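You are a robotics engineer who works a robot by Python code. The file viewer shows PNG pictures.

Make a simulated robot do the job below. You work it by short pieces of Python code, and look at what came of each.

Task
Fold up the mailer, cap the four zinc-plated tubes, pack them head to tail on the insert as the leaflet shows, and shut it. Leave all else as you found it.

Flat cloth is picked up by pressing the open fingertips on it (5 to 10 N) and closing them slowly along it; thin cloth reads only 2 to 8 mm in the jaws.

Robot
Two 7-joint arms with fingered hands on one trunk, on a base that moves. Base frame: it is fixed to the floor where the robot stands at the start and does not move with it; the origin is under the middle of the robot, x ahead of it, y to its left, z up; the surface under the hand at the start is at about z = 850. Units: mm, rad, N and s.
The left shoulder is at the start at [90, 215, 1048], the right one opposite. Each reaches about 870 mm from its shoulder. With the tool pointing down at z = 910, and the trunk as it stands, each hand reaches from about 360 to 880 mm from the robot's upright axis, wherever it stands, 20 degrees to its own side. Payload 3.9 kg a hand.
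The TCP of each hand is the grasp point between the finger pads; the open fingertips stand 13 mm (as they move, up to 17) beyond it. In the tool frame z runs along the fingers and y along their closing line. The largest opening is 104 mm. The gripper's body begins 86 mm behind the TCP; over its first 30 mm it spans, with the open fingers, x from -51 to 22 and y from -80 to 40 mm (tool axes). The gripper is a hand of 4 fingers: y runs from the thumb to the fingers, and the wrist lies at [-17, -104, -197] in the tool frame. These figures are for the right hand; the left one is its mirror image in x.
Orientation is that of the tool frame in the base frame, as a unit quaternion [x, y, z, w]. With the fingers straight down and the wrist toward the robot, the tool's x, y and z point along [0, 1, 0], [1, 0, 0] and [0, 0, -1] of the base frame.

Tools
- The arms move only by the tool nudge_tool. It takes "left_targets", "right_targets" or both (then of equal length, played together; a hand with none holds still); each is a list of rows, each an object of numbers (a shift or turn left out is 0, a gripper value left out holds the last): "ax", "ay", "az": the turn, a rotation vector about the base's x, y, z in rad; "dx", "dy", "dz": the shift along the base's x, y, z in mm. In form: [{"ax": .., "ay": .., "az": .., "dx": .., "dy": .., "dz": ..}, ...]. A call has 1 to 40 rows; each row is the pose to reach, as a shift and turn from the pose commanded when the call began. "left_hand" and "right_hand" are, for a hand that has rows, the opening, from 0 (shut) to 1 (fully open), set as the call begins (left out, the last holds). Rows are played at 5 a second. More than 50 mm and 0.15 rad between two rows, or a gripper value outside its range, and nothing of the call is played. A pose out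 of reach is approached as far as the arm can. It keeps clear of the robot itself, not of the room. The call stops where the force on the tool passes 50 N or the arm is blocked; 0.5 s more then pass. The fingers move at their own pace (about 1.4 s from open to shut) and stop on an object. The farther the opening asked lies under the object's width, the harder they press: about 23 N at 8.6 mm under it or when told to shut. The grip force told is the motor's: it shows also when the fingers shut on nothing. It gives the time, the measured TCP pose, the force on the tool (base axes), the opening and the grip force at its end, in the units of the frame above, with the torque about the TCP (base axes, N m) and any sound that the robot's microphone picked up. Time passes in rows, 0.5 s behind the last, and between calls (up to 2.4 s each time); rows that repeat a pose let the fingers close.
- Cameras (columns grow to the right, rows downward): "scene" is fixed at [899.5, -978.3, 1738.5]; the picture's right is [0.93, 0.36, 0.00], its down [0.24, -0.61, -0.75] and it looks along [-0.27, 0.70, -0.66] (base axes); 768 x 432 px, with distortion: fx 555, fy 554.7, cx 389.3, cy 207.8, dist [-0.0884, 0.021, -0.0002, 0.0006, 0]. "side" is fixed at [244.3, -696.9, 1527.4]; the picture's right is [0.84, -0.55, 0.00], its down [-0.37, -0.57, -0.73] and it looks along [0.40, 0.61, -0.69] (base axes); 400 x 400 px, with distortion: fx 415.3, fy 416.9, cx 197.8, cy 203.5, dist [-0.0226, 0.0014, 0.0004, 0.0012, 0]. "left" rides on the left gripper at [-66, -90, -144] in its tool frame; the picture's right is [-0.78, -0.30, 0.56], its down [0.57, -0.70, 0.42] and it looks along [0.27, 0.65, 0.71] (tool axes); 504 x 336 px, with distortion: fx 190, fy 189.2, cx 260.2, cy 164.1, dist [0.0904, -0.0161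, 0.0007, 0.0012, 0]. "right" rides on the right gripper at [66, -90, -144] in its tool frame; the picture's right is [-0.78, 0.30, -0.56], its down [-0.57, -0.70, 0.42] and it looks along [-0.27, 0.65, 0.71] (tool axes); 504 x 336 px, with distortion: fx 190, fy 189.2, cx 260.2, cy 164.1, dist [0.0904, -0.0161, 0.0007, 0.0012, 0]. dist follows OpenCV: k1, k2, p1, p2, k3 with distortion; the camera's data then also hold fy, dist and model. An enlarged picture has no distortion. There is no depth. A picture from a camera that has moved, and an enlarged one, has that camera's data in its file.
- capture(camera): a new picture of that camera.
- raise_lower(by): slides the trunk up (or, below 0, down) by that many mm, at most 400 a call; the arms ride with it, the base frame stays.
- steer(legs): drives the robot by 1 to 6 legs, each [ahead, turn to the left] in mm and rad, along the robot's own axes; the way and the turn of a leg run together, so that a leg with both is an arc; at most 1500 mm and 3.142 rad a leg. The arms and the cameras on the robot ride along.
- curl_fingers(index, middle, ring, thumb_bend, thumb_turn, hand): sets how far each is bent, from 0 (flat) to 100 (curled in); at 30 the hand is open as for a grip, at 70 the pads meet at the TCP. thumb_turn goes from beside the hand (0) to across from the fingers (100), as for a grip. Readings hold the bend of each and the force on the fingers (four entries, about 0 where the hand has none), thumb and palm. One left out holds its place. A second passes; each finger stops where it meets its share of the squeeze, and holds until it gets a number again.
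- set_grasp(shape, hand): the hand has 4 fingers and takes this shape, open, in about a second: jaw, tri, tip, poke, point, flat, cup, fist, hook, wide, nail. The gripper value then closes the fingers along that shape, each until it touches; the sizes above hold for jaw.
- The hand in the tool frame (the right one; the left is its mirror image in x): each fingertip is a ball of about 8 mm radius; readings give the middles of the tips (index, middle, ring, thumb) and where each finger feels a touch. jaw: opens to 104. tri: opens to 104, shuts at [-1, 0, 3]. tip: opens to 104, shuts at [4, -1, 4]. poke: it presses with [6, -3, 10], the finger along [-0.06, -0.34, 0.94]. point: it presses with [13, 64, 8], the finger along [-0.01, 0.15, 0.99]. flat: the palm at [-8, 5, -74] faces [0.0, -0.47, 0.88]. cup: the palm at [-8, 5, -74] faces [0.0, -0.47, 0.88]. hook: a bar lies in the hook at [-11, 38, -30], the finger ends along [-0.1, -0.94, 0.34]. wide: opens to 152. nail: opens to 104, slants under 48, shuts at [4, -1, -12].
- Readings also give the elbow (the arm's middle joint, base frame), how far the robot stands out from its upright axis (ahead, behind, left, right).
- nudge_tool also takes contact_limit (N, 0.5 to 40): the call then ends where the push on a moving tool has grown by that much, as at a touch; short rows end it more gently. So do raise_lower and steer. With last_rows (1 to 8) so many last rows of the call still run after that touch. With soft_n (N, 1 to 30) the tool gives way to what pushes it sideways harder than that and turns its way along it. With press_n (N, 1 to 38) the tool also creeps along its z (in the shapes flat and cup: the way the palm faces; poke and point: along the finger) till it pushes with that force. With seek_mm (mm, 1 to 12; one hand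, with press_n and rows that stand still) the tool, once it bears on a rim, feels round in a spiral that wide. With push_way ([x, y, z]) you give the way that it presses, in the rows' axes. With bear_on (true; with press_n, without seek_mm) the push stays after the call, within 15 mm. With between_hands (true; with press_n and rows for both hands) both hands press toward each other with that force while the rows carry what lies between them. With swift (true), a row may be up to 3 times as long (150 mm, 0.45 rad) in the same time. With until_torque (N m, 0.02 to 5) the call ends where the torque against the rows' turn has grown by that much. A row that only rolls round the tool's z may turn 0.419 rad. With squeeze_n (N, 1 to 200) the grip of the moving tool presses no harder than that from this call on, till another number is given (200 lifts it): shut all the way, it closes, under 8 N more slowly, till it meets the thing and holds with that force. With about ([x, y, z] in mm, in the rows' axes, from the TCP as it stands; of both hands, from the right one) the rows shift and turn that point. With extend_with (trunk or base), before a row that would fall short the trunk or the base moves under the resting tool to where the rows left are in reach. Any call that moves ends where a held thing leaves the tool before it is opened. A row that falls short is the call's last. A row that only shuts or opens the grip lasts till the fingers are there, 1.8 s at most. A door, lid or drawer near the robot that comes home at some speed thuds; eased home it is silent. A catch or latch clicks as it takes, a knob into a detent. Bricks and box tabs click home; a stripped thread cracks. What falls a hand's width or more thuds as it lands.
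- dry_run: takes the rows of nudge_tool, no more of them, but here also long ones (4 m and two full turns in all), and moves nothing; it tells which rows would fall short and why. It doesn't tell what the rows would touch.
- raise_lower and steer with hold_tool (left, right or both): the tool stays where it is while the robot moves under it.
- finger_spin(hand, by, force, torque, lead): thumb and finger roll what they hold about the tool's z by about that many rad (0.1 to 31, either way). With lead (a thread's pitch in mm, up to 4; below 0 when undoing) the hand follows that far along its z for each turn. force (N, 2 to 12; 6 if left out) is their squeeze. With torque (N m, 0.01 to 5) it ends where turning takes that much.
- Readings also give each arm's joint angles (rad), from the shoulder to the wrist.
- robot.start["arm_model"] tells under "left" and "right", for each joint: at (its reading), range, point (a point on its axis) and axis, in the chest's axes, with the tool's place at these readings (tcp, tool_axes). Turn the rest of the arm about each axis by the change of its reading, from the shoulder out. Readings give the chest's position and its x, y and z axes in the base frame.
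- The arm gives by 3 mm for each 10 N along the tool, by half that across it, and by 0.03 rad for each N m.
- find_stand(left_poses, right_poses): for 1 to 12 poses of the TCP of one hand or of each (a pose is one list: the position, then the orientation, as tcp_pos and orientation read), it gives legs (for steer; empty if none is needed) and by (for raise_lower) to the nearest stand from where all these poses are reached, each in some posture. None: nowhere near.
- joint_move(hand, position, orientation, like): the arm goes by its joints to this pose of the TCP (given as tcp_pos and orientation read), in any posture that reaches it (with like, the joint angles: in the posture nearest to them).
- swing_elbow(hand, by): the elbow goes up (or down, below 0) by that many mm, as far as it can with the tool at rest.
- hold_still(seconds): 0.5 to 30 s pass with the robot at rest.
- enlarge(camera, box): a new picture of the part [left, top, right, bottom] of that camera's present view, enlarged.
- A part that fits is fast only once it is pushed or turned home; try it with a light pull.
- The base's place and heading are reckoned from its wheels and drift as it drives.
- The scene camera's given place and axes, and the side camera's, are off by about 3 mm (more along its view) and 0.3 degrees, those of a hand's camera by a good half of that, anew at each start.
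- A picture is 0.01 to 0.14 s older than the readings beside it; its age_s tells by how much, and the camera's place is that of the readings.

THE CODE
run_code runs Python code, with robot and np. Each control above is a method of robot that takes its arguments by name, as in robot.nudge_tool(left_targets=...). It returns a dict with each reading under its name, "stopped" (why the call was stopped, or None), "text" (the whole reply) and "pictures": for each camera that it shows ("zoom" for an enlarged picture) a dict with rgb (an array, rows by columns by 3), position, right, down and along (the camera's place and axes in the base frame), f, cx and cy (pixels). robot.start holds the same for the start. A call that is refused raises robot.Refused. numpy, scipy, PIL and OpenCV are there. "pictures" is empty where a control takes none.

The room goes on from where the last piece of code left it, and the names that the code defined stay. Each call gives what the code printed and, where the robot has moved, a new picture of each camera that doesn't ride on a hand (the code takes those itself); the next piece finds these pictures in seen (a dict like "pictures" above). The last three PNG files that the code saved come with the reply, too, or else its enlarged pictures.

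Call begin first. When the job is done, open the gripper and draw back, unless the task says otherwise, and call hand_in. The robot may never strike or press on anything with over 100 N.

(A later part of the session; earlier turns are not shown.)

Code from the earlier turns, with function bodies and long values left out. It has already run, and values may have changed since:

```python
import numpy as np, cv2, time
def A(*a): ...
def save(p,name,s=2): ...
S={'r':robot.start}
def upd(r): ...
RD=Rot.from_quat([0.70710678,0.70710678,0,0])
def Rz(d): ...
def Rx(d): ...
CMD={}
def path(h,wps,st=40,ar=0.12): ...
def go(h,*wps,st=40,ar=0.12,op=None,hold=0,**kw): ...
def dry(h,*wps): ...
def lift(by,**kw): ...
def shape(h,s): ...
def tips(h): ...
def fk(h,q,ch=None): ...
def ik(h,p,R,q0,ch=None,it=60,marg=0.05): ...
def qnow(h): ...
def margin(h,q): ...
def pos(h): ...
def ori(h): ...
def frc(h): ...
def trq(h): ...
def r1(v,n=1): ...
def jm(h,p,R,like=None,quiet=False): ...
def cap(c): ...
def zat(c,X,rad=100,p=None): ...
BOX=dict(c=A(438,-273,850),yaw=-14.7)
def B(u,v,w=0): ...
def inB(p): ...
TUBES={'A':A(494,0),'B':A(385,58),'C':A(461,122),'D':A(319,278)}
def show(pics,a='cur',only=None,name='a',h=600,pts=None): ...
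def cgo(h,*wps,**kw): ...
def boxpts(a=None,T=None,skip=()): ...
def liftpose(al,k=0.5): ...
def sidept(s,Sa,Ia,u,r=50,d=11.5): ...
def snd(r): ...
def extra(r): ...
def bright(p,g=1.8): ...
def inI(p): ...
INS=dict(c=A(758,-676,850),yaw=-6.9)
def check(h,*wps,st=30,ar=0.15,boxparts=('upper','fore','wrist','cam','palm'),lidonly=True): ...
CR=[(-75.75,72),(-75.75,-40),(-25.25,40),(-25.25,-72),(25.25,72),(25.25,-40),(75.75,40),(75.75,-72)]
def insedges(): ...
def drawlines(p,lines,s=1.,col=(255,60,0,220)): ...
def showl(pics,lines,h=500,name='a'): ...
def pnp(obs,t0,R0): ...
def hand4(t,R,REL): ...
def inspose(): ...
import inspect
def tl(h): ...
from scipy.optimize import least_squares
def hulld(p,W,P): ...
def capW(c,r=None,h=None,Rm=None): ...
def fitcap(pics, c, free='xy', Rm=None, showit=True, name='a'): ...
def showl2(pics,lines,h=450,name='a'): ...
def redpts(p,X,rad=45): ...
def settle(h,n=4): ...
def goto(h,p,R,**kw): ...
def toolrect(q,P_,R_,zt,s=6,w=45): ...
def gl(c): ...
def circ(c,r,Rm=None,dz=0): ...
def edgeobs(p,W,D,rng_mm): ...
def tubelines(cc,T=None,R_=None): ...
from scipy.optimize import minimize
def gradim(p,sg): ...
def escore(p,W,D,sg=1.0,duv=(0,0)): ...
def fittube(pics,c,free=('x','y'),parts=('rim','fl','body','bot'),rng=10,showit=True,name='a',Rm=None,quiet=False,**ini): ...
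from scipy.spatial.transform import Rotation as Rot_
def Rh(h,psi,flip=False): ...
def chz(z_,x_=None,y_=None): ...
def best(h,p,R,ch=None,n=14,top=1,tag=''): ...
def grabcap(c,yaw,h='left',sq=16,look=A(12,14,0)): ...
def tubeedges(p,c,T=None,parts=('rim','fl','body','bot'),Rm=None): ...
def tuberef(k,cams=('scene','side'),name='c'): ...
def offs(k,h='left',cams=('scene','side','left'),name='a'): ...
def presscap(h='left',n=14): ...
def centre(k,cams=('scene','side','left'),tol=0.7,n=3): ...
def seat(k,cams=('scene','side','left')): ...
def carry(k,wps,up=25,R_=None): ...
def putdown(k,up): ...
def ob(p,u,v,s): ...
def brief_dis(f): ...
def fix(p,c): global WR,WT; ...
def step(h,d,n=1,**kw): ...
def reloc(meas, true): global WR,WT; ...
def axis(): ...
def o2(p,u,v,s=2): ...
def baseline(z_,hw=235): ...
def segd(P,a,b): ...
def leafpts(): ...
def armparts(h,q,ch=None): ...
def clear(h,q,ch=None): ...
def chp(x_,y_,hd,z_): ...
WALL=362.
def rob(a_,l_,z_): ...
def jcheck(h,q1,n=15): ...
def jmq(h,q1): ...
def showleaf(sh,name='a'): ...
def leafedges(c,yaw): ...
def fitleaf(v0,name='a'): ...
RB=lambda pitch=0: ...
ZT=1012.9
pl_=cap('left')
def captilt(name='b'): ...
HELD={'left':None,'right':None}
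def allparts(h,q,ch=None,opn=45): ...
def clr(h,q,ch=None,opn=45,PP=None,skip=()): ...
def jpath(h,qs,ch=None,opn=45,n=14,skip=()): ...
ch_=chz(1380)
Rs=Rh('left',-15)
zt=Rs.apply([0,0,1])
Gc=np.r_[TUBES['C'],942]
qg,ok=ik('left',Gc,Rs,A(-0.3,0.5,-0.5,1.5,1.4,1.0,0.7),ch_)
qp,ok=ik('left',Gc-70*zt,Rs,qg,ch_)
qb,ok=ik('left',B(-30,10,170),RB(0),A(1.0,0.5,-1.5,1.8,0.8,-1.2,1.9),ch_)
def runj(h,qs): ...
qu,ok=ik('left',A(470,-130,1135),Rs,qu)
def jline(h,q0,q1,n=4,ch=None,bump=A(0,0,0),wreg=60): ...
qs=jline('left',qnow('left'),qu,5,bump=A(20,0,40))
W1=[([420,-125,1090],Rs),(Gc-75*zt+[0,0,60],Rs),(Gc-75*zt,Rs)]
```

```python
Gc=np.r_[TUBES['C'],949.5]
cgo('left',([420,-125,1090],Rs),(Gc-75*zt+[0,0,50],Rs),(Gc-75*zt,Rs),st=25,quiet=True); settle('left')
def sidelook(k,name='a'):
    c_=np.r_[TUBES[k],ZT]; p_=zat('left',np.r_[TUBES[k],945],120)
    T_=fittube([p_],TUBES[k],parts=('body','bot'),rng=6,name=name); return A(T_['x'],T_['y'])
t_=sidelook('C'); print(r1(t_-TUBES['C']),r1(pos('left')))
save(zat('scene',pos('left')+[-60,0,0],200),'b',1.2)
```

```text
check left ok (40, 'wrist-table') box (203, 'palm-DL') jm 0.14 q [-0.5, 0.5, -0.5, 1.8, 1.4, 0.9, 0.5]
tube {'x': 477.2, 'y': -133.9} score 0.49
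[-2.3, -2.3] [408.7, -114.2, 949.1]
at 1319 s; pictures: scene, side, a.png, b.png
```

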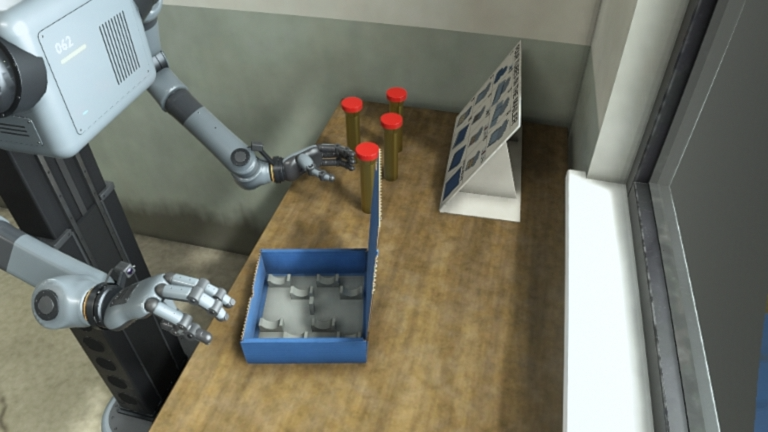

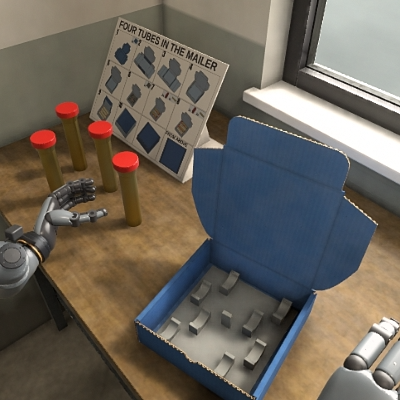

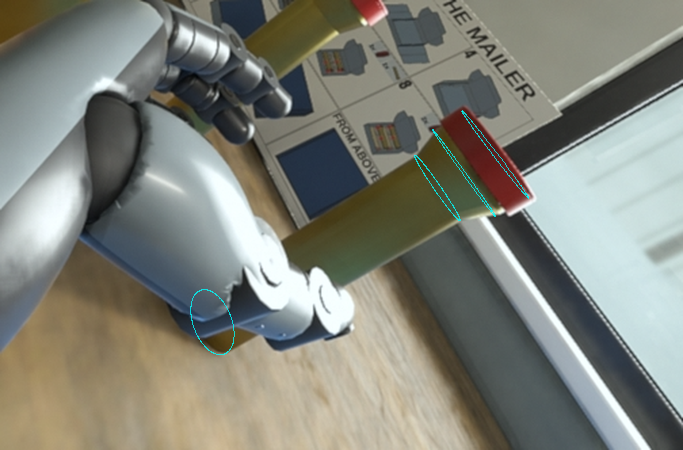

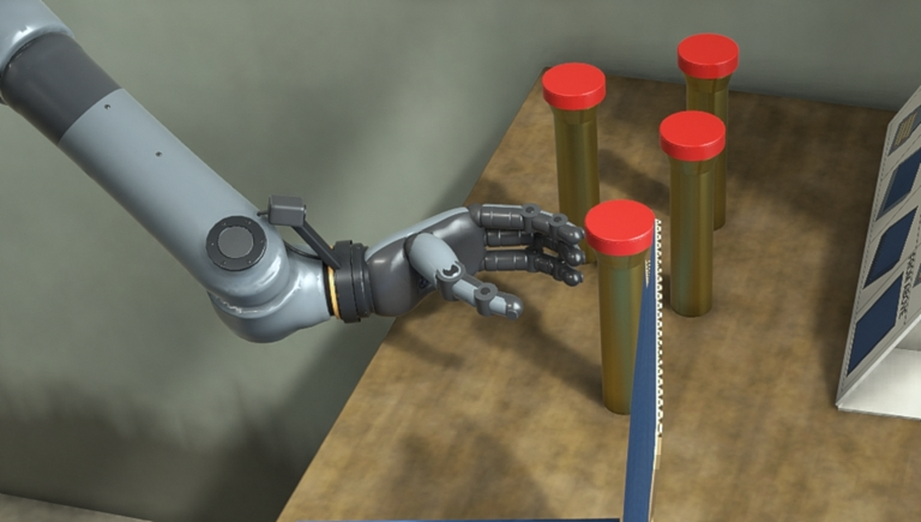

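```python
def sidegrab(k,t_,R_,zg,zoff=1.5,sq=20):
    zt=R_.apply([0,0,1]); G=np.r_[t_,zg]-zoff*zt
    go('left',(G,R_),st=12,quiet=True); settle('left'); e=pos('left')-G; print('err',r1(e))
    if np.linalg.norm(e)>1.5: step('left',-e*0.8,1); settle('left'); print('err',r1(pos('left')-G))
    go('left',None,hold=4,op=0.46,quiet=True)
    showl2([zat('scene',G,70),zat('side',G,70),zat('left',G,70)],[circ(t__,8,Rx(50)) for t__ in tips('left')]+[circ(np.r_[t_,zg],17.7)],name='a')
    go('left',None,hold=6,op=0.0,squeeze_n=sq,quiet=True)
    print('grip',S['r']['left_opening'],S['r']['left_finger forces'],S['r']['left_touch'],r1(tl('left')),r1(frc('left')))
    Pg=pos('left').copy(); step('left',[0,0,15],5); r=robot.hold_still(seconds=1); upd(r); print('weight',r['left_mean force'],r1(trq('left'),3),S['r']['left_touch'],S['r']['left_finger forces'])
    return Pg
Pg=sidegrab('C',A(478.5,-133),Rs,949.5)
```

```text
err [-0.1, 1.7, -0.6]
err [-0.1, 1.7, -0.7]
grip 30.4 [10.6, 5.4, 3.4, 0.1, 19.4, 0.0] [[-8.8, 18.8, 4.2], [11.4, 18.6, 3.8], [29.9, 17.4, 1.8], [0.6, -17.4, 1.6]] [[-8.1, 22.8, 4.3], [10.6, 23.0, 2.7], [30.6, 23.4, 1.0], [-0.2, -23.8, 3.4]] [-1.3, -0.3, -0.3]
weight [-0.13, 0.07, -2.9] [-0.02, 0.002, 0.01] [[-9.2, 17.3, 3.9], [11.2, 16.8, 4.2], [30.8, 16.5, 1.1], [0.6, -17.6, 2.1]] [9.9, 5.1, 3.9, 0.0, 18.8, 0.1]
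at 1329 s; pictures: scene, side, a.png
```

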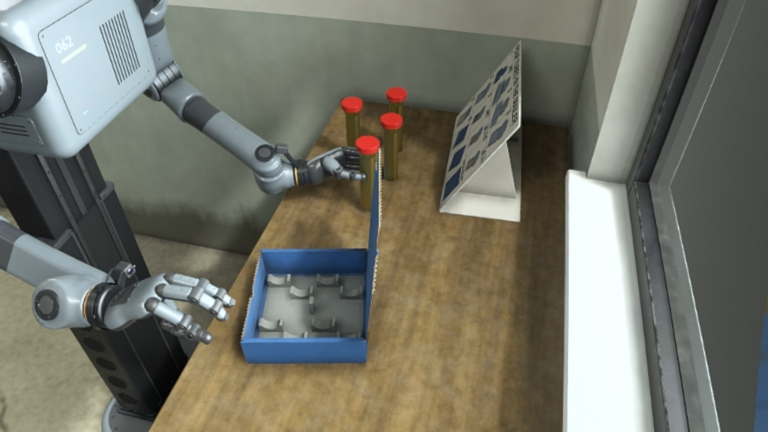

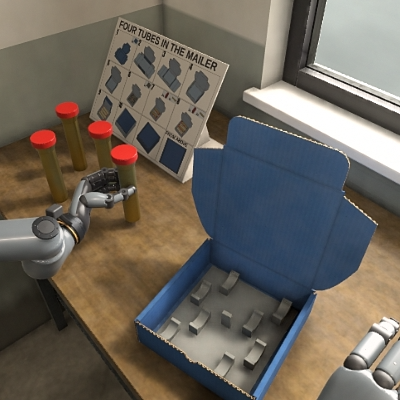

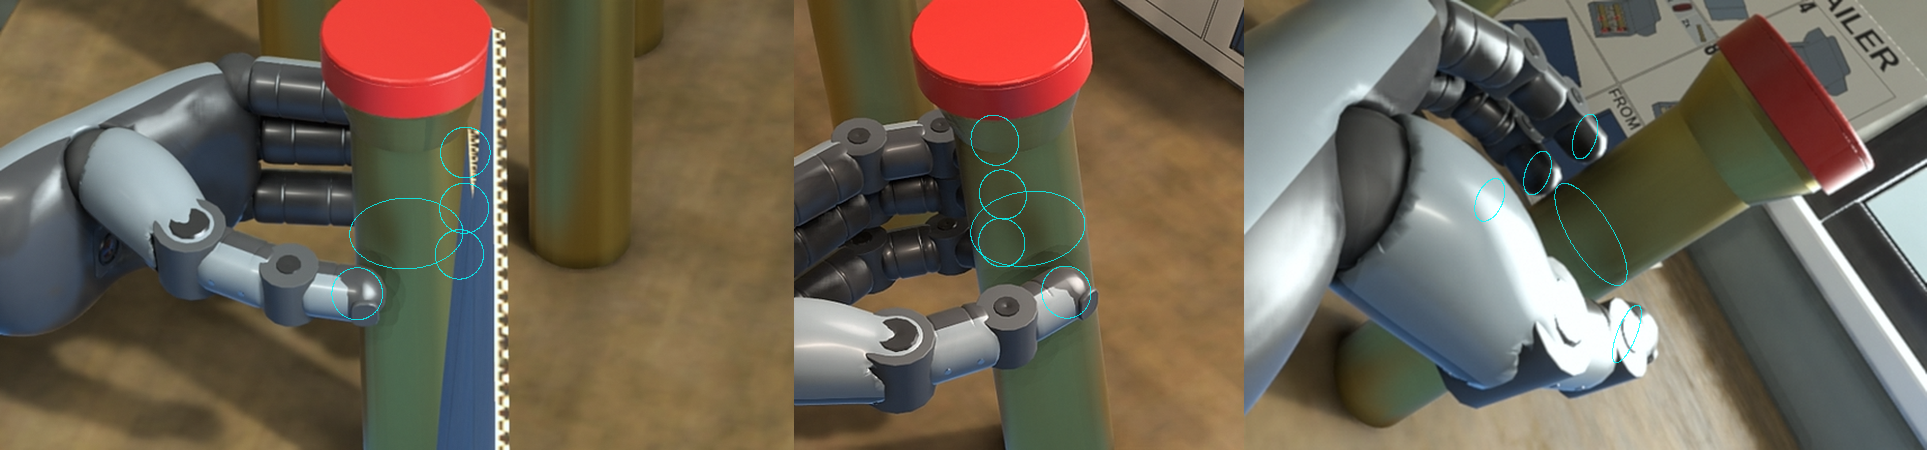

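```python
def hold_tube(k,zg,flip=False):
    s_=-1 if flip else 1; top=-(1027-zg)*s_; bot=(zg-850)*s_
    HELD['left']=(A(top+s_*20,0,2),A(bot-s_*20,0,2)); del TUBES[k]; return top,bot
ends=hold_tube('C',Pg[2]); print(ends); SKIP=set()
cgo('left',([465,-135,1020],Rs),([465,-135,1110],Rs),st=20,quiet=True); print(r1(qnow('left'),2),S['r']['left_touch'])
qb,ok=ik('left',B(-45,30,190),Rz(-15)*RB(0),A(1.0,0.7,-1.6,2.0,0.6,-1.3,1.9)); print(ok,r1(qb,2),clr('left',qb,opn=26))
qs=jline('left',qnow('left'),qb,6,bump=A(-20,0,40)); jpath('left',qs,opn=26)
```

```text
(np.float64(-78.10000000000002), np.float64(98.89999999999998))
check left ok (69, 'palm-tubeA') box (185, 'palm-DL') jm 0.2 q [-0.6, 0.4, -0.2, 2.3, 2.0, 0.7, -0.2]
[-0.55, 0.41, -0.24, 2.32, 1.95, 0.68, -0.16] [[-9.2, 17.1, 4.2], [11.3, 17.1, 4.4], [30.7, 16.6, 0.4], [0.5, -17.8, 2.4]]
True [1.13, 0.63, -1.67, 2.2, 0.38, -1.55, 1.94] (92, 'tube-IL')
 seg ((85, 'f2-tubeA'), np.float64(0.0)) dev 9 zmin 1111 -> [-0.6, 0.7, -0.2, 2.3, 1.7, 0.3, 0.2] m 0.18
 seg ((83, 'tube-DL'), np.float64(0.62)) dev 8 zmin 1119 -> [-0.5, 0.9, -0.2, 2.4, 1.4, -0.1, 0.5] m 0.16
 seg ((70, 'f1-DL'), np.float64(1.0)) dev 6 zmin 1109 -> [-0.2, 1.1, -0.4, 2.4, 1.2, -0.4, 0.9] m 0.14
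 seg ((53, 'palm-DL'), np.float64(0.77)) dev 3 zmin 1091 -> [0.2, 1.1, -0.7, 2.4, 0.9, -0.8, 1.2] m 0.14
 seg ((53, 'palm-DL'), np.float64(0.0)) dev 2 zmin 1069 -> [0.7, 1.0, -1.2, 2.3, 0.6, -1.2, 1.6] m 0.17
 seg ((76, 'palm-lid'), np.float64(0.0)) dev 5 zmin 1040 -> [1.1, 0.6, -1.7, 2.2, 0.4, -1.5, 1.9] m 0.32
at 1331 s; pictures: scene, side
```

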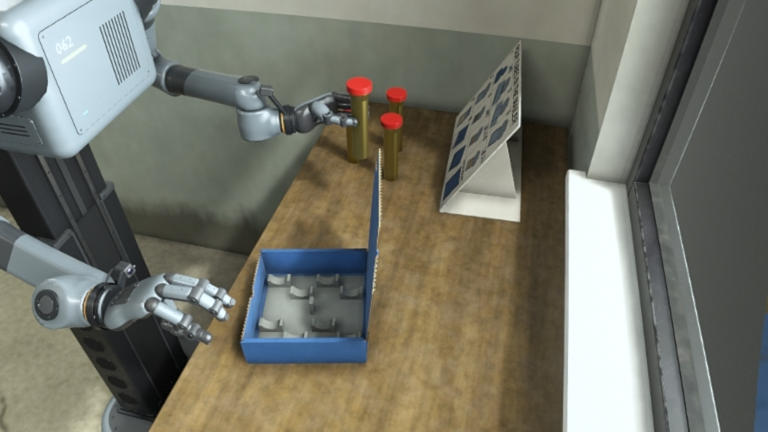

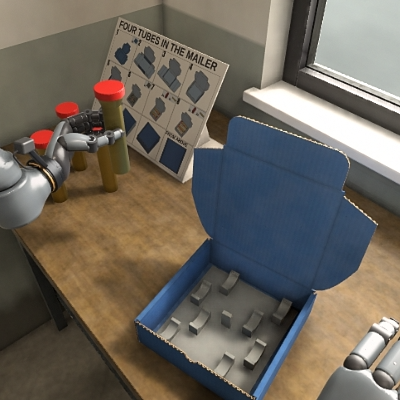

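```python
runj('left',qs); print(S['r']['left_touch'],S['r']['left_finger forces'],r1(trq('left'),3))
W1=[(B(-60,-11,130),RB(-25))]; dry('left',*W1,(B(-73,-11,31),RB(-25))); cgo('left',*W1,st=20,quiet=True); settle('left')
print(r1(qnow('left'),2),S['r']['left_touch'])
pl_=cap('left'); show([pl_,zat('scene',B(0,0,60),190),zat('side',B(0,0,60),190)],h=500); save(pl_,'b',2)
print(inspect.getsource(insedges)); print(INS)
```

```text
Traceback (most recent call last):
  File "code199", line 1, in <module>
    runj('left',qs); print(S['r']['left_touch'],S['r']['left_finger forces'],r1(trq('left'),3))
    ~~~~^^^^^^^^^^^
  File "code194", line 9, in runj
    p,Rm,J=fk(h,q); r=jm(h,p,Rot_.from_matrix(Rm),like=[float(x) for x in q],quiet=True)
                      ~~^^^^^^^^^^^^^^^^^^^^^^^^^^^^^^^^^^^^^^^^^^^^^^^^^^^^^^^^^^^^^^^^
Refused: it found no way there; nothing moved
at 1332 s; pictures: scene, side
```

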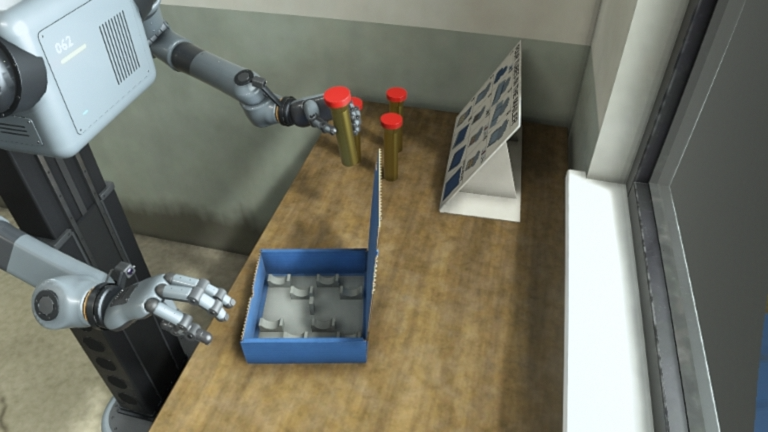

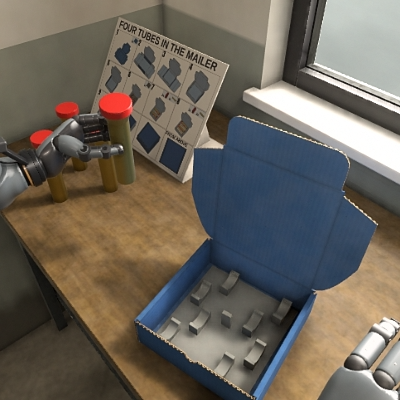

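```python
print(r1(qnow('left'),2),r1(pos('left')))
jpath('left',[qnow('left'),qs[3]],opn=26)
try:
    runj('left',qs[2:4])
except Exception as e: print('ERR',e)
```

```text
[-0.6, 0.68, -0.22, 2.33, 1.67, 0.31, 0.2] [444.8, -186.6, 1120.1]
 seg ((62, 'tube-DL'), np.float64(0.38)) dev 29 zmin 1110 -> [-0.2, 1.1, -0.4, 2.4, 1.2, -0.4, 0.9] m 0.14
ERR it found no way there; nothing moved
at 1332 s; pictures: scene, side
```

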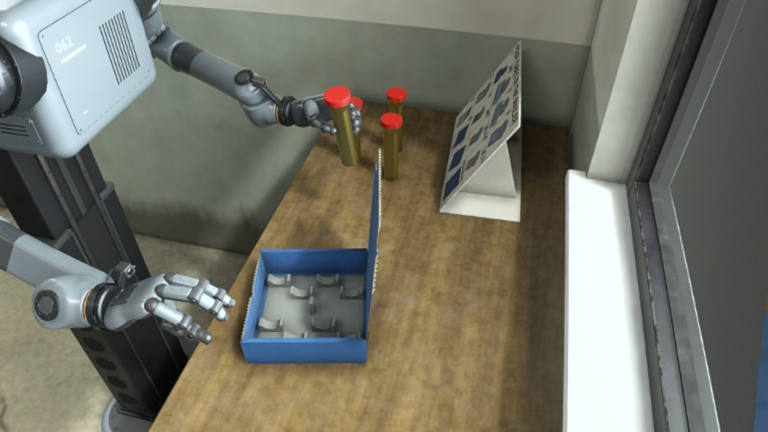

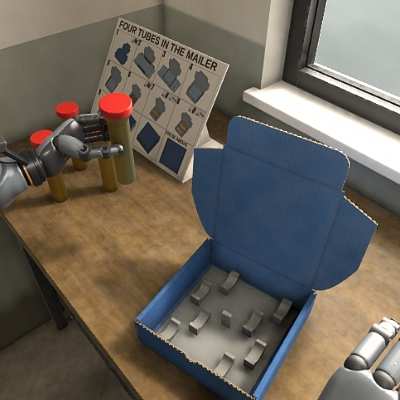

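```python
def qwith(h,p,wr,q0,ch=None):
    s_=least_squares(lambda v:np.r_[fk(h,np.r_[v,wr],ch)[0]-p,(v-q0[:4])*20,np.maximum(0.2-margin(h,np.r_[v,wr])[:4],0)*500],q0[:4]); return np.r_[s_.x,wr]
q0=qnow('left'); qa=qwith('left',A(450,-100,1170),A(1.4,-0.02,0.5),q0); qc=qwith('left',A(440,-110,1160),A(1.2,-0.4,0.85),qa)
jpath('left',[q0,qa,qc],opn=26)
try: runj('left',[q0,qa,qc])
except Exception as e: print('ERR',e)
print(r1(ori('left').as_matrix(),2))
```

```text
seg ((58, 'tube-tubeA'), np.float64(1.0)) dev 5 zmin 1119 -> [-0.6, 0.7, 0.1, 2.3, 1.4, -0.0, 0.5] m 0.19
 seg ((58, 'tube-tubeA'), np.float64(0.0)) dev 5 zmin 1150 -> [-0.6, 0.7, 0.2, 2.3, 1.2, -0.4, 0.8] m 0.18
q [-0.59, 0.69, 0.18, 2.34, 1.2, -0.4, 0.84] [457.3, -106.0, 1148.6] F [-0.4, -0.1, -3.5]
[[-0.12, 0.86, 0.49], [0.3, 0.5, -0.81], [-0.95, 0.05, -0.32]]
at 1335 s; pictures: scene, side
```

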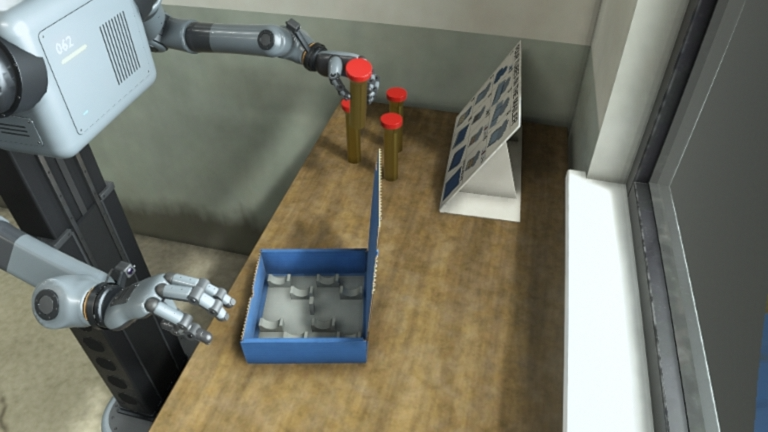

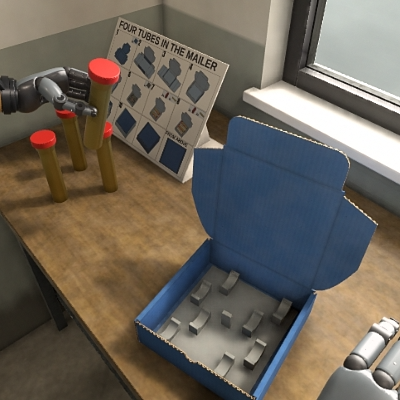

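```python
def cchk(h,*wps,opn=26,skip=(),st=25,ar=0.15):
    q=qnow(h); w=(1e9,''); mm=9; allok=True; PP=boxpts()
    for p,R in path(h,wps,st,ar):
        q,ok=ik(h,p,R,q); allok&=ok; w=min(w,clr(h,q,None,opn,PP,skip)); mm=min(mm,margin(h,q).min())
    print('cchk','ok' if allok else 'IK FAIL',w,'jm',round(mm,2),'q',r1(q,1)); return allok,w[0]
def fkp(h,q): p,Rm,_=fk(h,q); return (p,Rot_.from_matrix(Rm))
def dryok(h,*wps):
    import io,contextlib
    f=io.StringIO()
    with contextlib.redirect_stdout(f): dry(h,*wps)
    s=f.getvalue().split('\n')[0]; print(s); return s.startswith('every row')
W1=[(A(425,-200,1130),fkp('left',qs[3])[1]),(A(405,-300,1100),fkp('left',qs[4])[1]),fkp('left',qs[5]),fkp('left',qb)]
a_,w_=cchk('left',*W1); b_=dryok('left',*W1)
if b_ and w_>35:
    go('left',*W1,st=25,ar=0.1,quiet=True); settle('left'); print(S['r']['stopped'],r1(qnow('left'),2),S['r']['left_touch'],r1(trq('left'),3))
```

```text
cchk ok (60, 'palm-DL') jm 0.1 q [0.6, 0.5, -1.3, 2.1, 0.1, -1.7, 1.5]
every row is in reach
None [0.6, 0.48, -1.31, 2.13, 0.04, -1.7, 1.48] [[-9.1, 17.5, 4.0], [10.7, 18.0, 3.8], [30.9, 15.6, -0.1], [-0.7, -18.2, 2.0]] [-0.041, -0.006, 0.04]
at 1341 s; pictures: scene, side
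```

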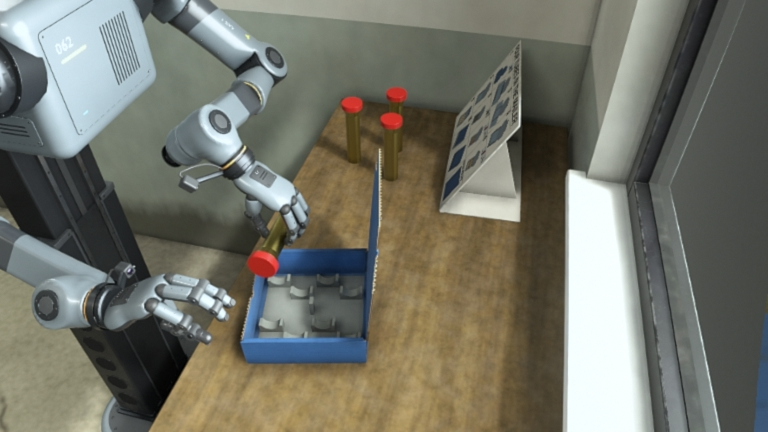

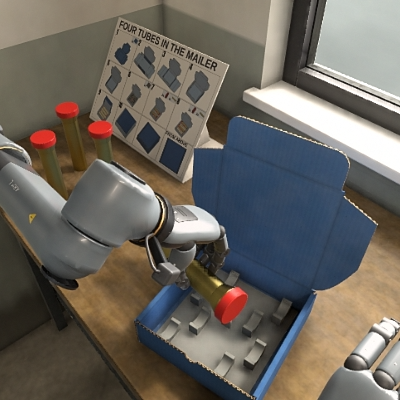

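```python
r=robot.swing_elbow(hand='left',by=70); upd(r); CMD.clear(); print(r1(qnow('left'),2))
W1=[(B(-62,-11,125),RB(-25))]
b_=dryok('left',*W1,(B(-73,-11,31),RB(-25))); cchk('left',*W1)
if b_: go('left',*W1,st=20,quiet=True); settle('left')
print(r1(qnow('left'),2),S['r']['left_touch'])
pl_=cap('left'); show([pl_,zat('scene',B(0,0,60),190),zat('side',B(0,0,60),190)],h=500); save(pl_,'b',2)
print(INS)
```

```text
[0.91, 0.6, -1.52, 2.17, 0.26, -1.62, 1.78]
every row is in reach
cchk ok (39, 'tube-IR') jm 0.39 q [0.8, 0.4, -1.3, 1.8, 0.7, -1.6, 1.8]
[0.84, 0.37, -1.34, 1.82, 0.68, -1.61, 1.79] [[-9.1, 18.1, 4.5], [11.5, 18.1, 3.1], [30.0, 17.4, -0.3], [0.5, -18.0, 2.9]]
{'c': array([ 758., -676.,  850.]), 'yaw': -6.9}
at 1344 s; pictures: scene, side, b.png
```

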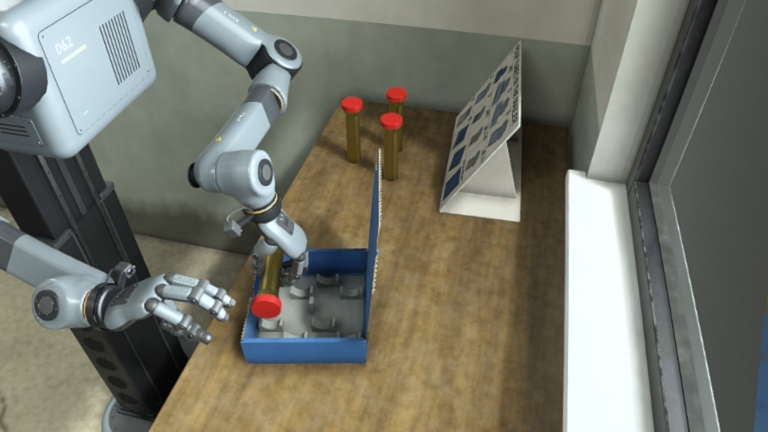

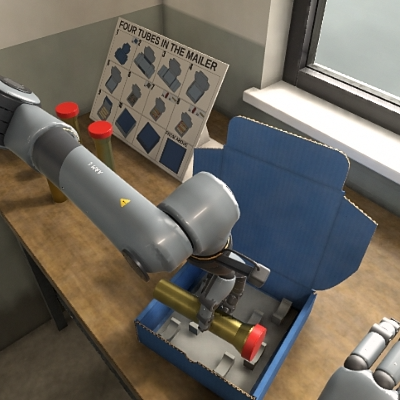

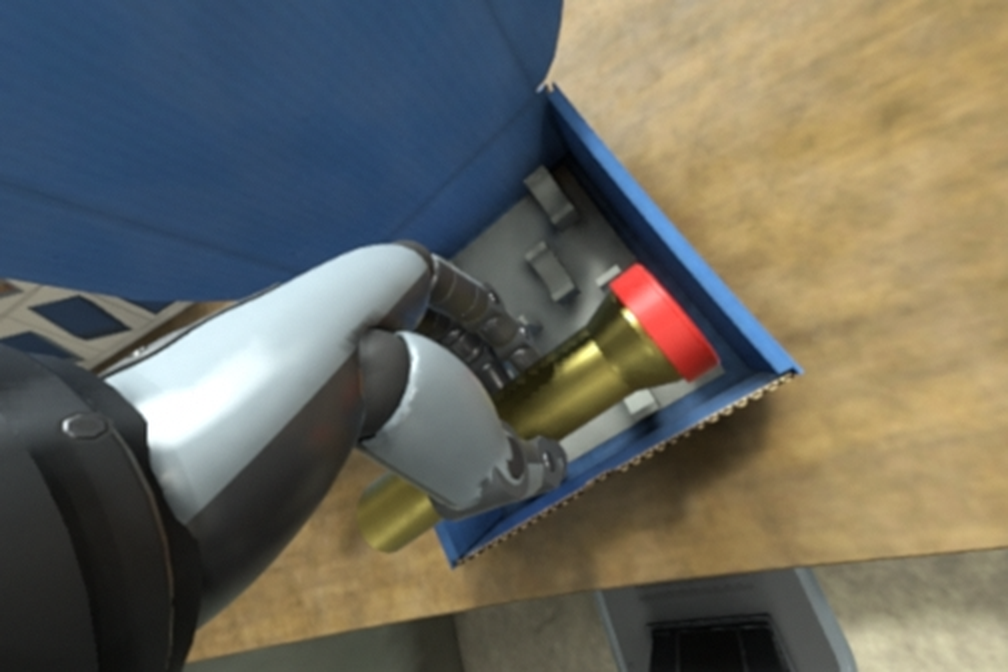

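```python
def lines2edges(LL,ds=3.):
    P=[];D=[]
    for l in LL:
        for a_,b_ in zip(l[:-1],l[1:]):
            n=max(1,int(np.linalg.norm(b_-a_)/ds)); t=(np.arange(n)+.5)/n; P.append(a_+t[:,None]*(b_-a_)); D.append(np.tile((b_-a_)/np.linalg.norm(b_-a_),(n,1)))
    return np.vstack(P),np.vstack(D)
def cradlelines():
    E=[]
    for u_,v_ in CR:
        for s_ in (-1,1):
            E.append(A([(u_+s_*23.8,v_-8.7,22.7),(u_+s_*23.8,v_+8.7,22.7)])); E.append(A([(u_+s_*17.5,v_-8.7,22.7),(u_+s_*17.5,v_+8.7,22.7)]))
            E.append(A([(u_-23.8,v_+s_*8.7,2.5),(u_-23.8,v_+s_*8.7,22.7),(u_-17.5,v_+s_*8.7,22.7)])); E.append(A([(u_+23.8,v_+s_*8.7,2.5),(u_+23.8,v_+s_*8.7,22.7),(u_+17.5,v_+s_*8.7,22.7)]))
    E.append(A([(-3.3,-9,37),(3.3,-9,37),(3.3,9,37),(-3.3,9,37),(-3.3,-9,37)]))
    E.append(A([(-100.3,-94.7,2.5),(100.3,-94.7,2.5),(100.3,94.7,2.5),(-100.3,94.7,2.5),(-100.3,-94.7,2.5)]))
    return E
def I2W(P,v): return BOX['c']+Rz(BOX['yaw']).apply(Rz(v[2]).apply(P)+[v[0],v[1],2.8])
def fitins(pics,v0=(2.5,0,0),rng=6,name='a',showit=True):
    LL=cradlelines(); P,D=lines2edges(LL)
    def f(v,sg):
        v=A(v[0],v[1],v[2]/1.7); R_=Rz(BOX['yaw']+v[2]); return -np.mean([escore(p,I2W(P,v),R_.apply(D),sg) for p in pics])
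    g=np.arange(-rng,rng+.1,1.0); v0=A(v0[0],v0[1],v0[2]*1.7)
    v=np.array(min((f(v0+[i,j,0],1.5),tuple(v0+[i,j,0])) for i in g for j in g)[1])
    s_=minimize(f,v,args=(1.0,),method='Nelder-Mead',options=dict(initial_simplex=np.vstack([v,v+np.eye(3)]),xatol=0.05,fatol=1e-4)); v=s_.x; v[2]/=1.7
    print('insert',r1(v),round(-s_.fun,3))
    if showit: showl2(pics,[I2W(l,v) for l in LL],h=600,name=name)
    return v
def tubemodel(p,c,ax):
    # c: middle of the capped tube, ax: unit vector toward the cap
    P=[];D=[]; d=p['position']-c; d=d-ax*(d@ax); dist=np.linalg.norm(d); e1=d/dist; e2=np.cross(ax,e1)
    for r_,s0,s1,n in ((17.7,-86,50,30),(26,75,87.5,5)):
        for s_ in (1,-1):
            th=s_*np.arccos(r_/dist); t=np.linspace(s0,s1,n); P.append(c+t[:,None]*ax+r_*(np.cos(th)*e1+np.sin(th)*e2)); D.append(np.tile(ax,(n,1)))
    for r_,s0,n in ((26,88,14),(26,74.2,14),(17.7,-88.5,12)):
        th=np.radians(np.linspace(-85,85,n)); P.append(c+s0*ax+r_*(np.cos(th)[:,None]*e1+np.sin(th)[:,None]*e2)); D.append(-np.sin(th)[:,None]*e1+np.cos(th)[:,None]*e2)
    return np.vstack(P),np.vstack(D)
def ax2R(ax):
    x_=np.cross([0,0,1.],ax); x_/=np.linalg.norm(x_); return Rot_.from_matrix(np.c_[x_,np.cross(ax,x_),ax])
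def lyinglines(c,ax):
    R_=ax2R(ax); return [circ(c,26,R_,88.5),circ(c,26,R_,74.2),circ(c,17.7,R_,55.5),circ(c,17.7,R_,-88.5)]
def fitlying(pics,c0,sgn,free=(0,1,2,3,4),name='b',showit=True,a0=(0,0),shifts=None):
    # c0 in box coords; sgn=-1: cap right. params u,v,w,yaw,tilt(cap end up)
    x0=np.r_[c0,a0[0]*1.5,a0[1]*1.5]; free=list(free)
    def un(v):
        x=x0.copy(); x[free]=v; ya,ti=np.radians(x[3]/1.5),np.radians(x[4]/1.5)
        return x,B(*x[:3]),Rz(BOX['yaw']).apply([-sgn*np.sin(ya)*np.cos(ti),sgn*np.cos(ya)*np.cos(ti),np.sin(ti)])
    def f(v,sg):
        x,c,ax=un(v); return -np.mean([escore(p,*tubemodel(p,c,ax),sg) for p in pics])
    v=x0[free]
    for sg,st_ in ((5,2.5),(2.5,1.2),(1.2,0.6)): s_=minimize(f,v,args=(sg,),method='Nelder-Mead',options=dict(initial_simplex=np.vstack([v,v+np.eye(len(v))*st_]),xatol=0.05,fatol=1e-4)); v=s_.x
    x,c,ax=un(v); x[3:]/=1.5; print('tube (u,v,w,yaw,tilt)',r1(x),round(-s_.fun,2))
    if showit: showl2(pics,lyinglines(c,ax)+[np.array([c-88*ax,c+88*ax])],h=450,name=name)
    return x
PZ=[zat(cm,B(-20,0,60),150) for cm in ('left','scene','side')]
for p_ in PZ[1:]: fitins([p_],showit=False)
vi=fitins(PZ[:1])
mid=(ends[0]+ends[1])/2; ct=inB(pos('left')+ori('left').apply([mid,0,2.5])); print('expected',r1(ct))
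xt=fitlying(PZ,ct,-1)
```

```text
insert [1.6, 0.9, -0.1] 0.405
insert [0.9, 0.0, -0.5] 0.448
insert [3.2, -1.1, 0.2] 0.452
expected [-62.1, 1.2, 124.4]
tube (u,v,w,yaw,tilt) [-63.6, 1.7, 122.4, 1.5, 0.5] 0.63
at 1344 s; pictures: a.png, b.png
```

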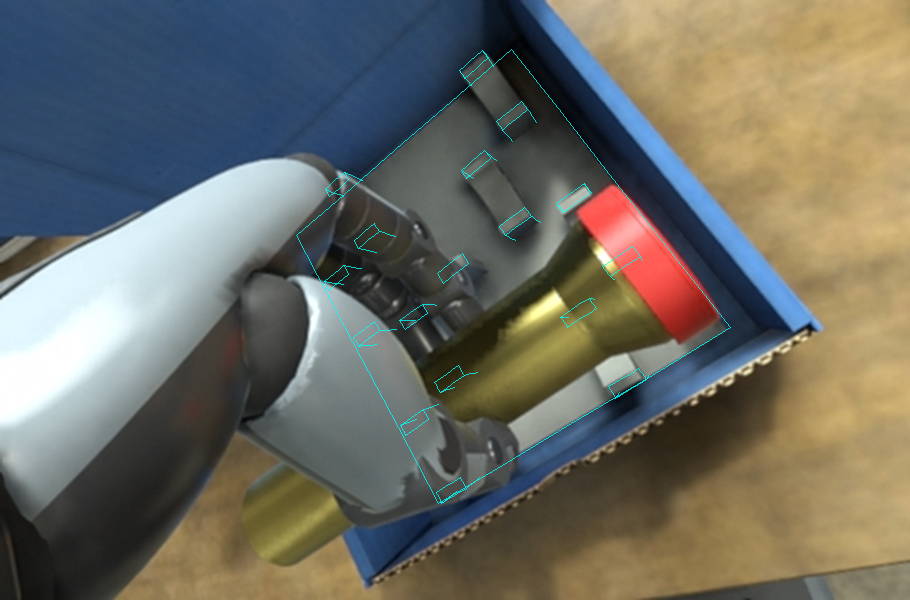

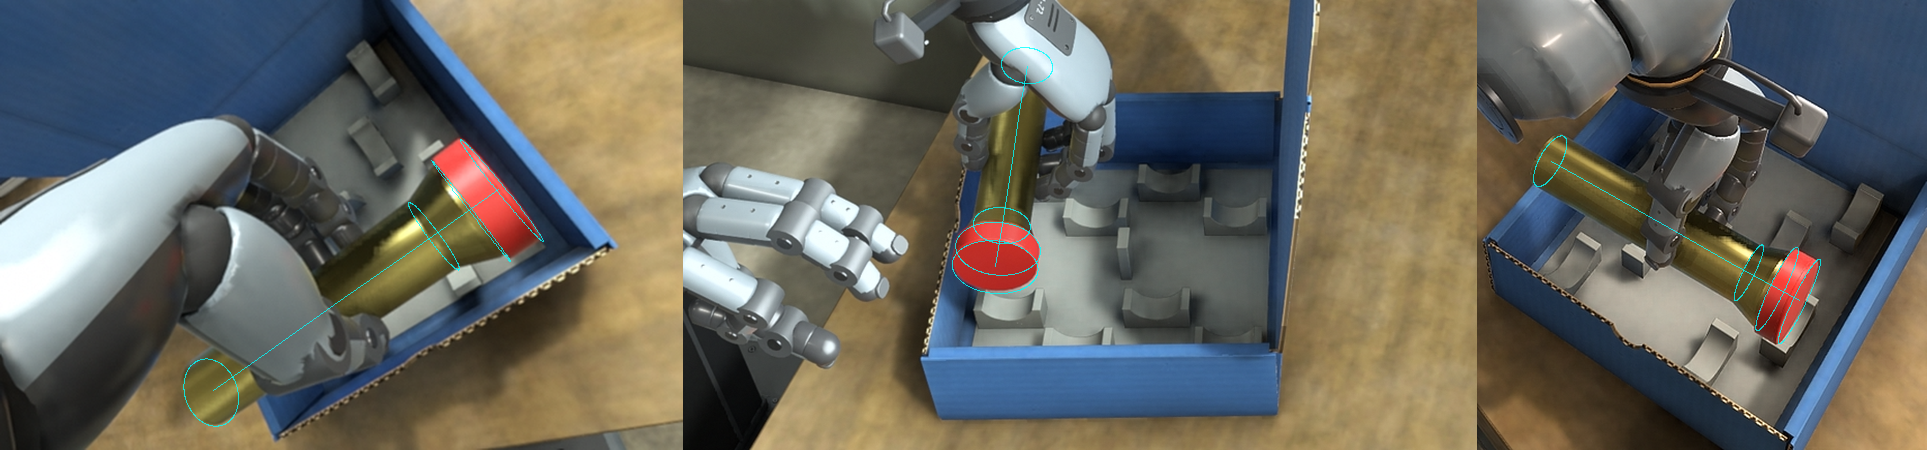

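```python
def toward(xt,tgt,dyaw=None,dtilt=None,sgn=-1):
    # pose of the hand that takes the tube (now xt) to tgt (box coords), level and square
    D=Rz(-(xt[3] if dyaw is None else dyaw))*Rot_.from_rotvec(Rz(BOX['yaw']).apply([1,0,0])*np.radians(-sgn*(xt[4] if dtilt is None else dtilt)))
    return B(*tgt)+D.apply(pos('left')-B(*xt[:3])),D*ori('left')
P1=toward(xt,(-70.5,0,62),dyaw=1.2,dtilt=0.3)
r=go('left',P1,st=6,contact_limit=3,quiet=True); settle('left'); print(r['stopped'],r1(frc('left')))
PZ=[zat(cm,B(-60,0,45),125) for cm in ('left','scene','side')]
xt=fitlying(PZ,(-70.5,0,62),-1); vi=fitins(PZ[:1],showit=False); print(r1([inB(t_) for t_ in tips('left')]))
```

```text
None [0.4, -0.3, -2.2]
tube (u,v,w,yaw,tilt) [-71.2, 1.2, 63.8, 0.8, -1.3] 0.62
insert [2.5, -0.3, -0.1] 0.38
[[-48.3, -18.2, 53.6], [-49.2, 1.6, 53.9], [-47.0, 21.0, 59.1], [-90.2, -8.5, 73.5]]
at 1348 s; pictures: scene, side, b.png
```

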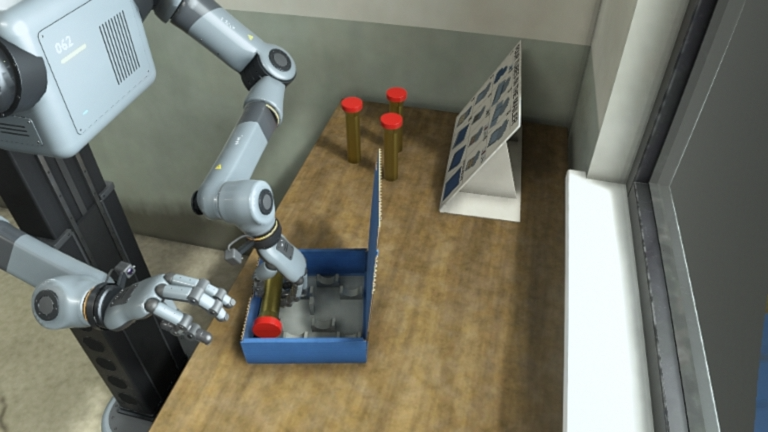

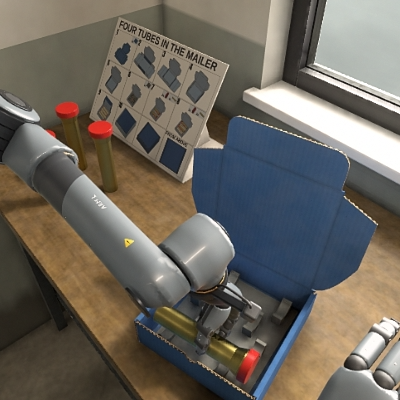

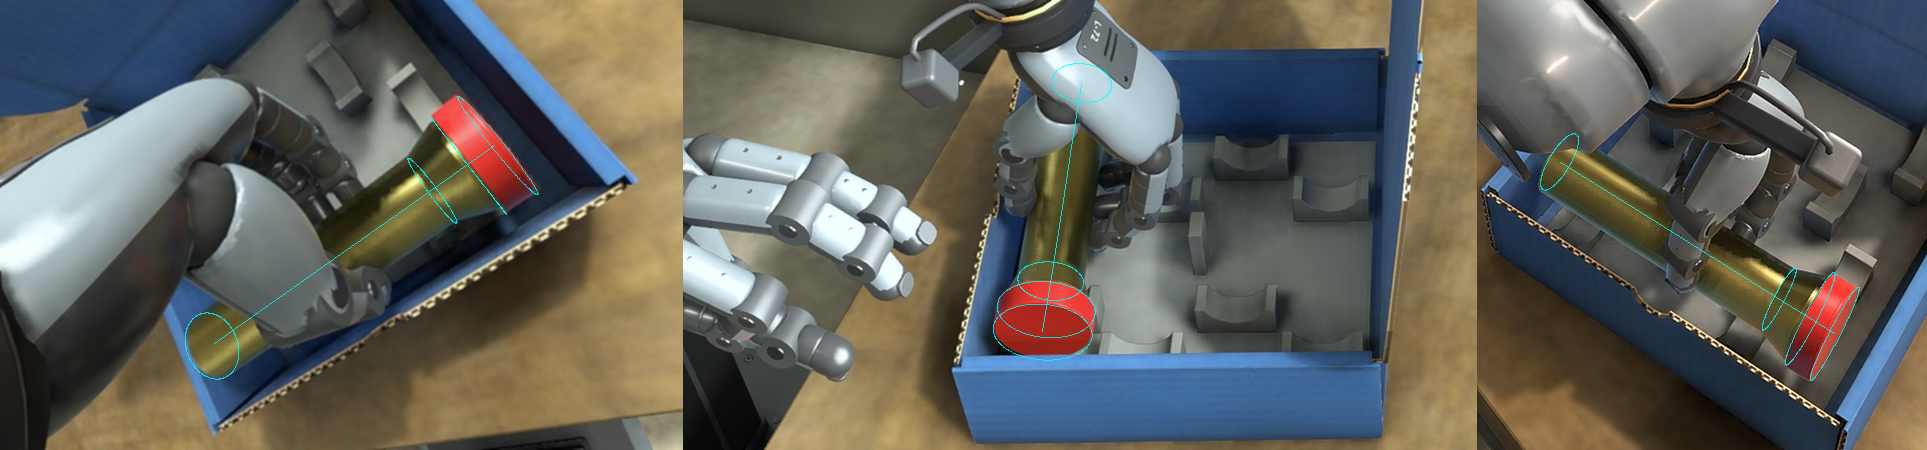

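```python
P1=toward(xt,(-73.8,-0.5,46),dyaw=0.7,dtilt=-0.8)
r=go('left',P1,st=4,contact_limit=3,quiet=True); print(r['stopped'],r1(frc('left')))
if r['stopped'] is None:
    r=step('left',[0,0,-22],14,contact_limit=3.5); print(r['stopped'],r1(frc('left')),r1(trq('left'),2),S['r']['left_touch'],S['r']['left_finger forces'],extra(r))
PZ=[zat(cm,B(-60,0,45),125) for cm in ('left','scene','side')]
ct=inB(pos('left')+ori('left').apply([mid,0,2.5])); print('expected',r1(ct))
xt=fitlying(PZ,ct,-1); print(r1([inB(t_) for t_ in tips('left')]))
```

```text
None [0.1, 0.6, -3.9]
stopped in row 11 (left hand): the force on the tool changed by as much as was asked; the commanded pose now lies on the row's line, as far along as the tool got [0.6, -0.9, -1.3] [0.02, 0.02, 0.01] [[-9.7, 17.9, 4.8], [11.0, 17.7, 4.5], [31.3, 17.2, 0.8], [1.1, -18.1, 3.5]] [10.5, 5.9, 3.0, 0.1, 18.7, 0.0] {'stops so far': 1, 'stopped in row 11 (left hand)': "the force on the tool changed by as much as was asked; the commanded pose now lies on the row's line, as far along as the tool got"}
expected [-71.9, -0.9, 34.1]
tube (u,v,w,yaw,tilt) [-75.4, -0.0, 29.7, 1.3, 2.7] 0.56
[[-52.1, -21.4, 23.2], [-51.9, -1.6, 24.0], [-49.6, 18.4, 27.6], [-93.2, -10.3, 42.4]]
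at 1352 s; pictures: scene, side, b.png
```

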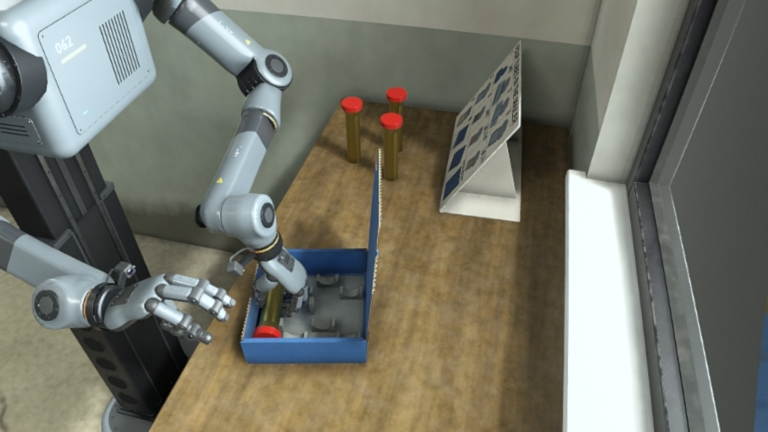

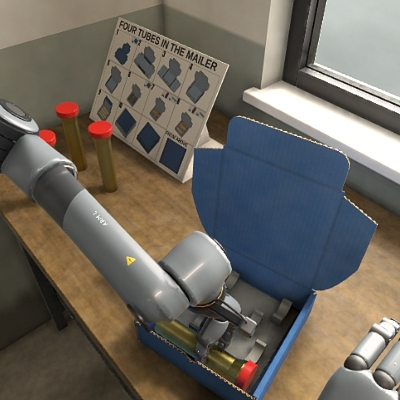

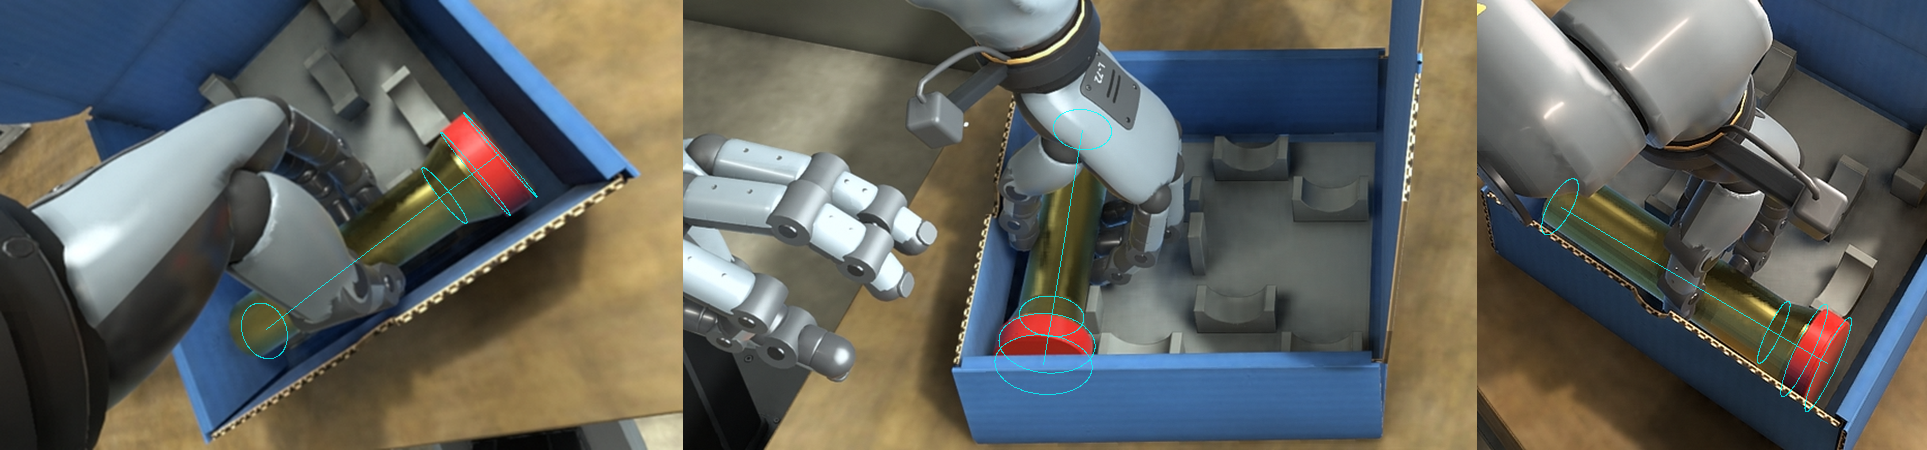

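```python
def release(op=0.39,back=22,up=110):
    go('left',None,hold=4,op=op,quiet=True); print(S['r']['left_opening'],S['r']['left_finger forces'],r1(frc('left')),extra(S['r']))
    r=step('left',-back*ori('left').apply([0,0,1]),6,contact_limit=3); print(r['stopped'],r1(frc('left')))
    HELD['left']=None
    if r['stopped'] is None: r=step('left',[0,0,up],8); settle('left')
release()
PZ=[zat(cm,B(-20,0,45),150) for cm in ('left','scene','side')]
xt=fitlying(PZ,(-74,0,33),-1); vi=fitins(PZ[1:],showit=False)
```

```text
41.4 [0.0, 1.8, 0.0, 0.0, 2.8, 0.0] [0.8, 1.5, -1.2] {'stops so far': 1}
None [0.6, -0.4, 0.2]
tube (u,v,w,yaw,tilt) [-73.4, 0.5, 32.6, 0.3, 0.3] 0.67
insert [1.8, 0.4, -0.6] 0.446
at 1359 s; pictures: scene, side, b.png
```

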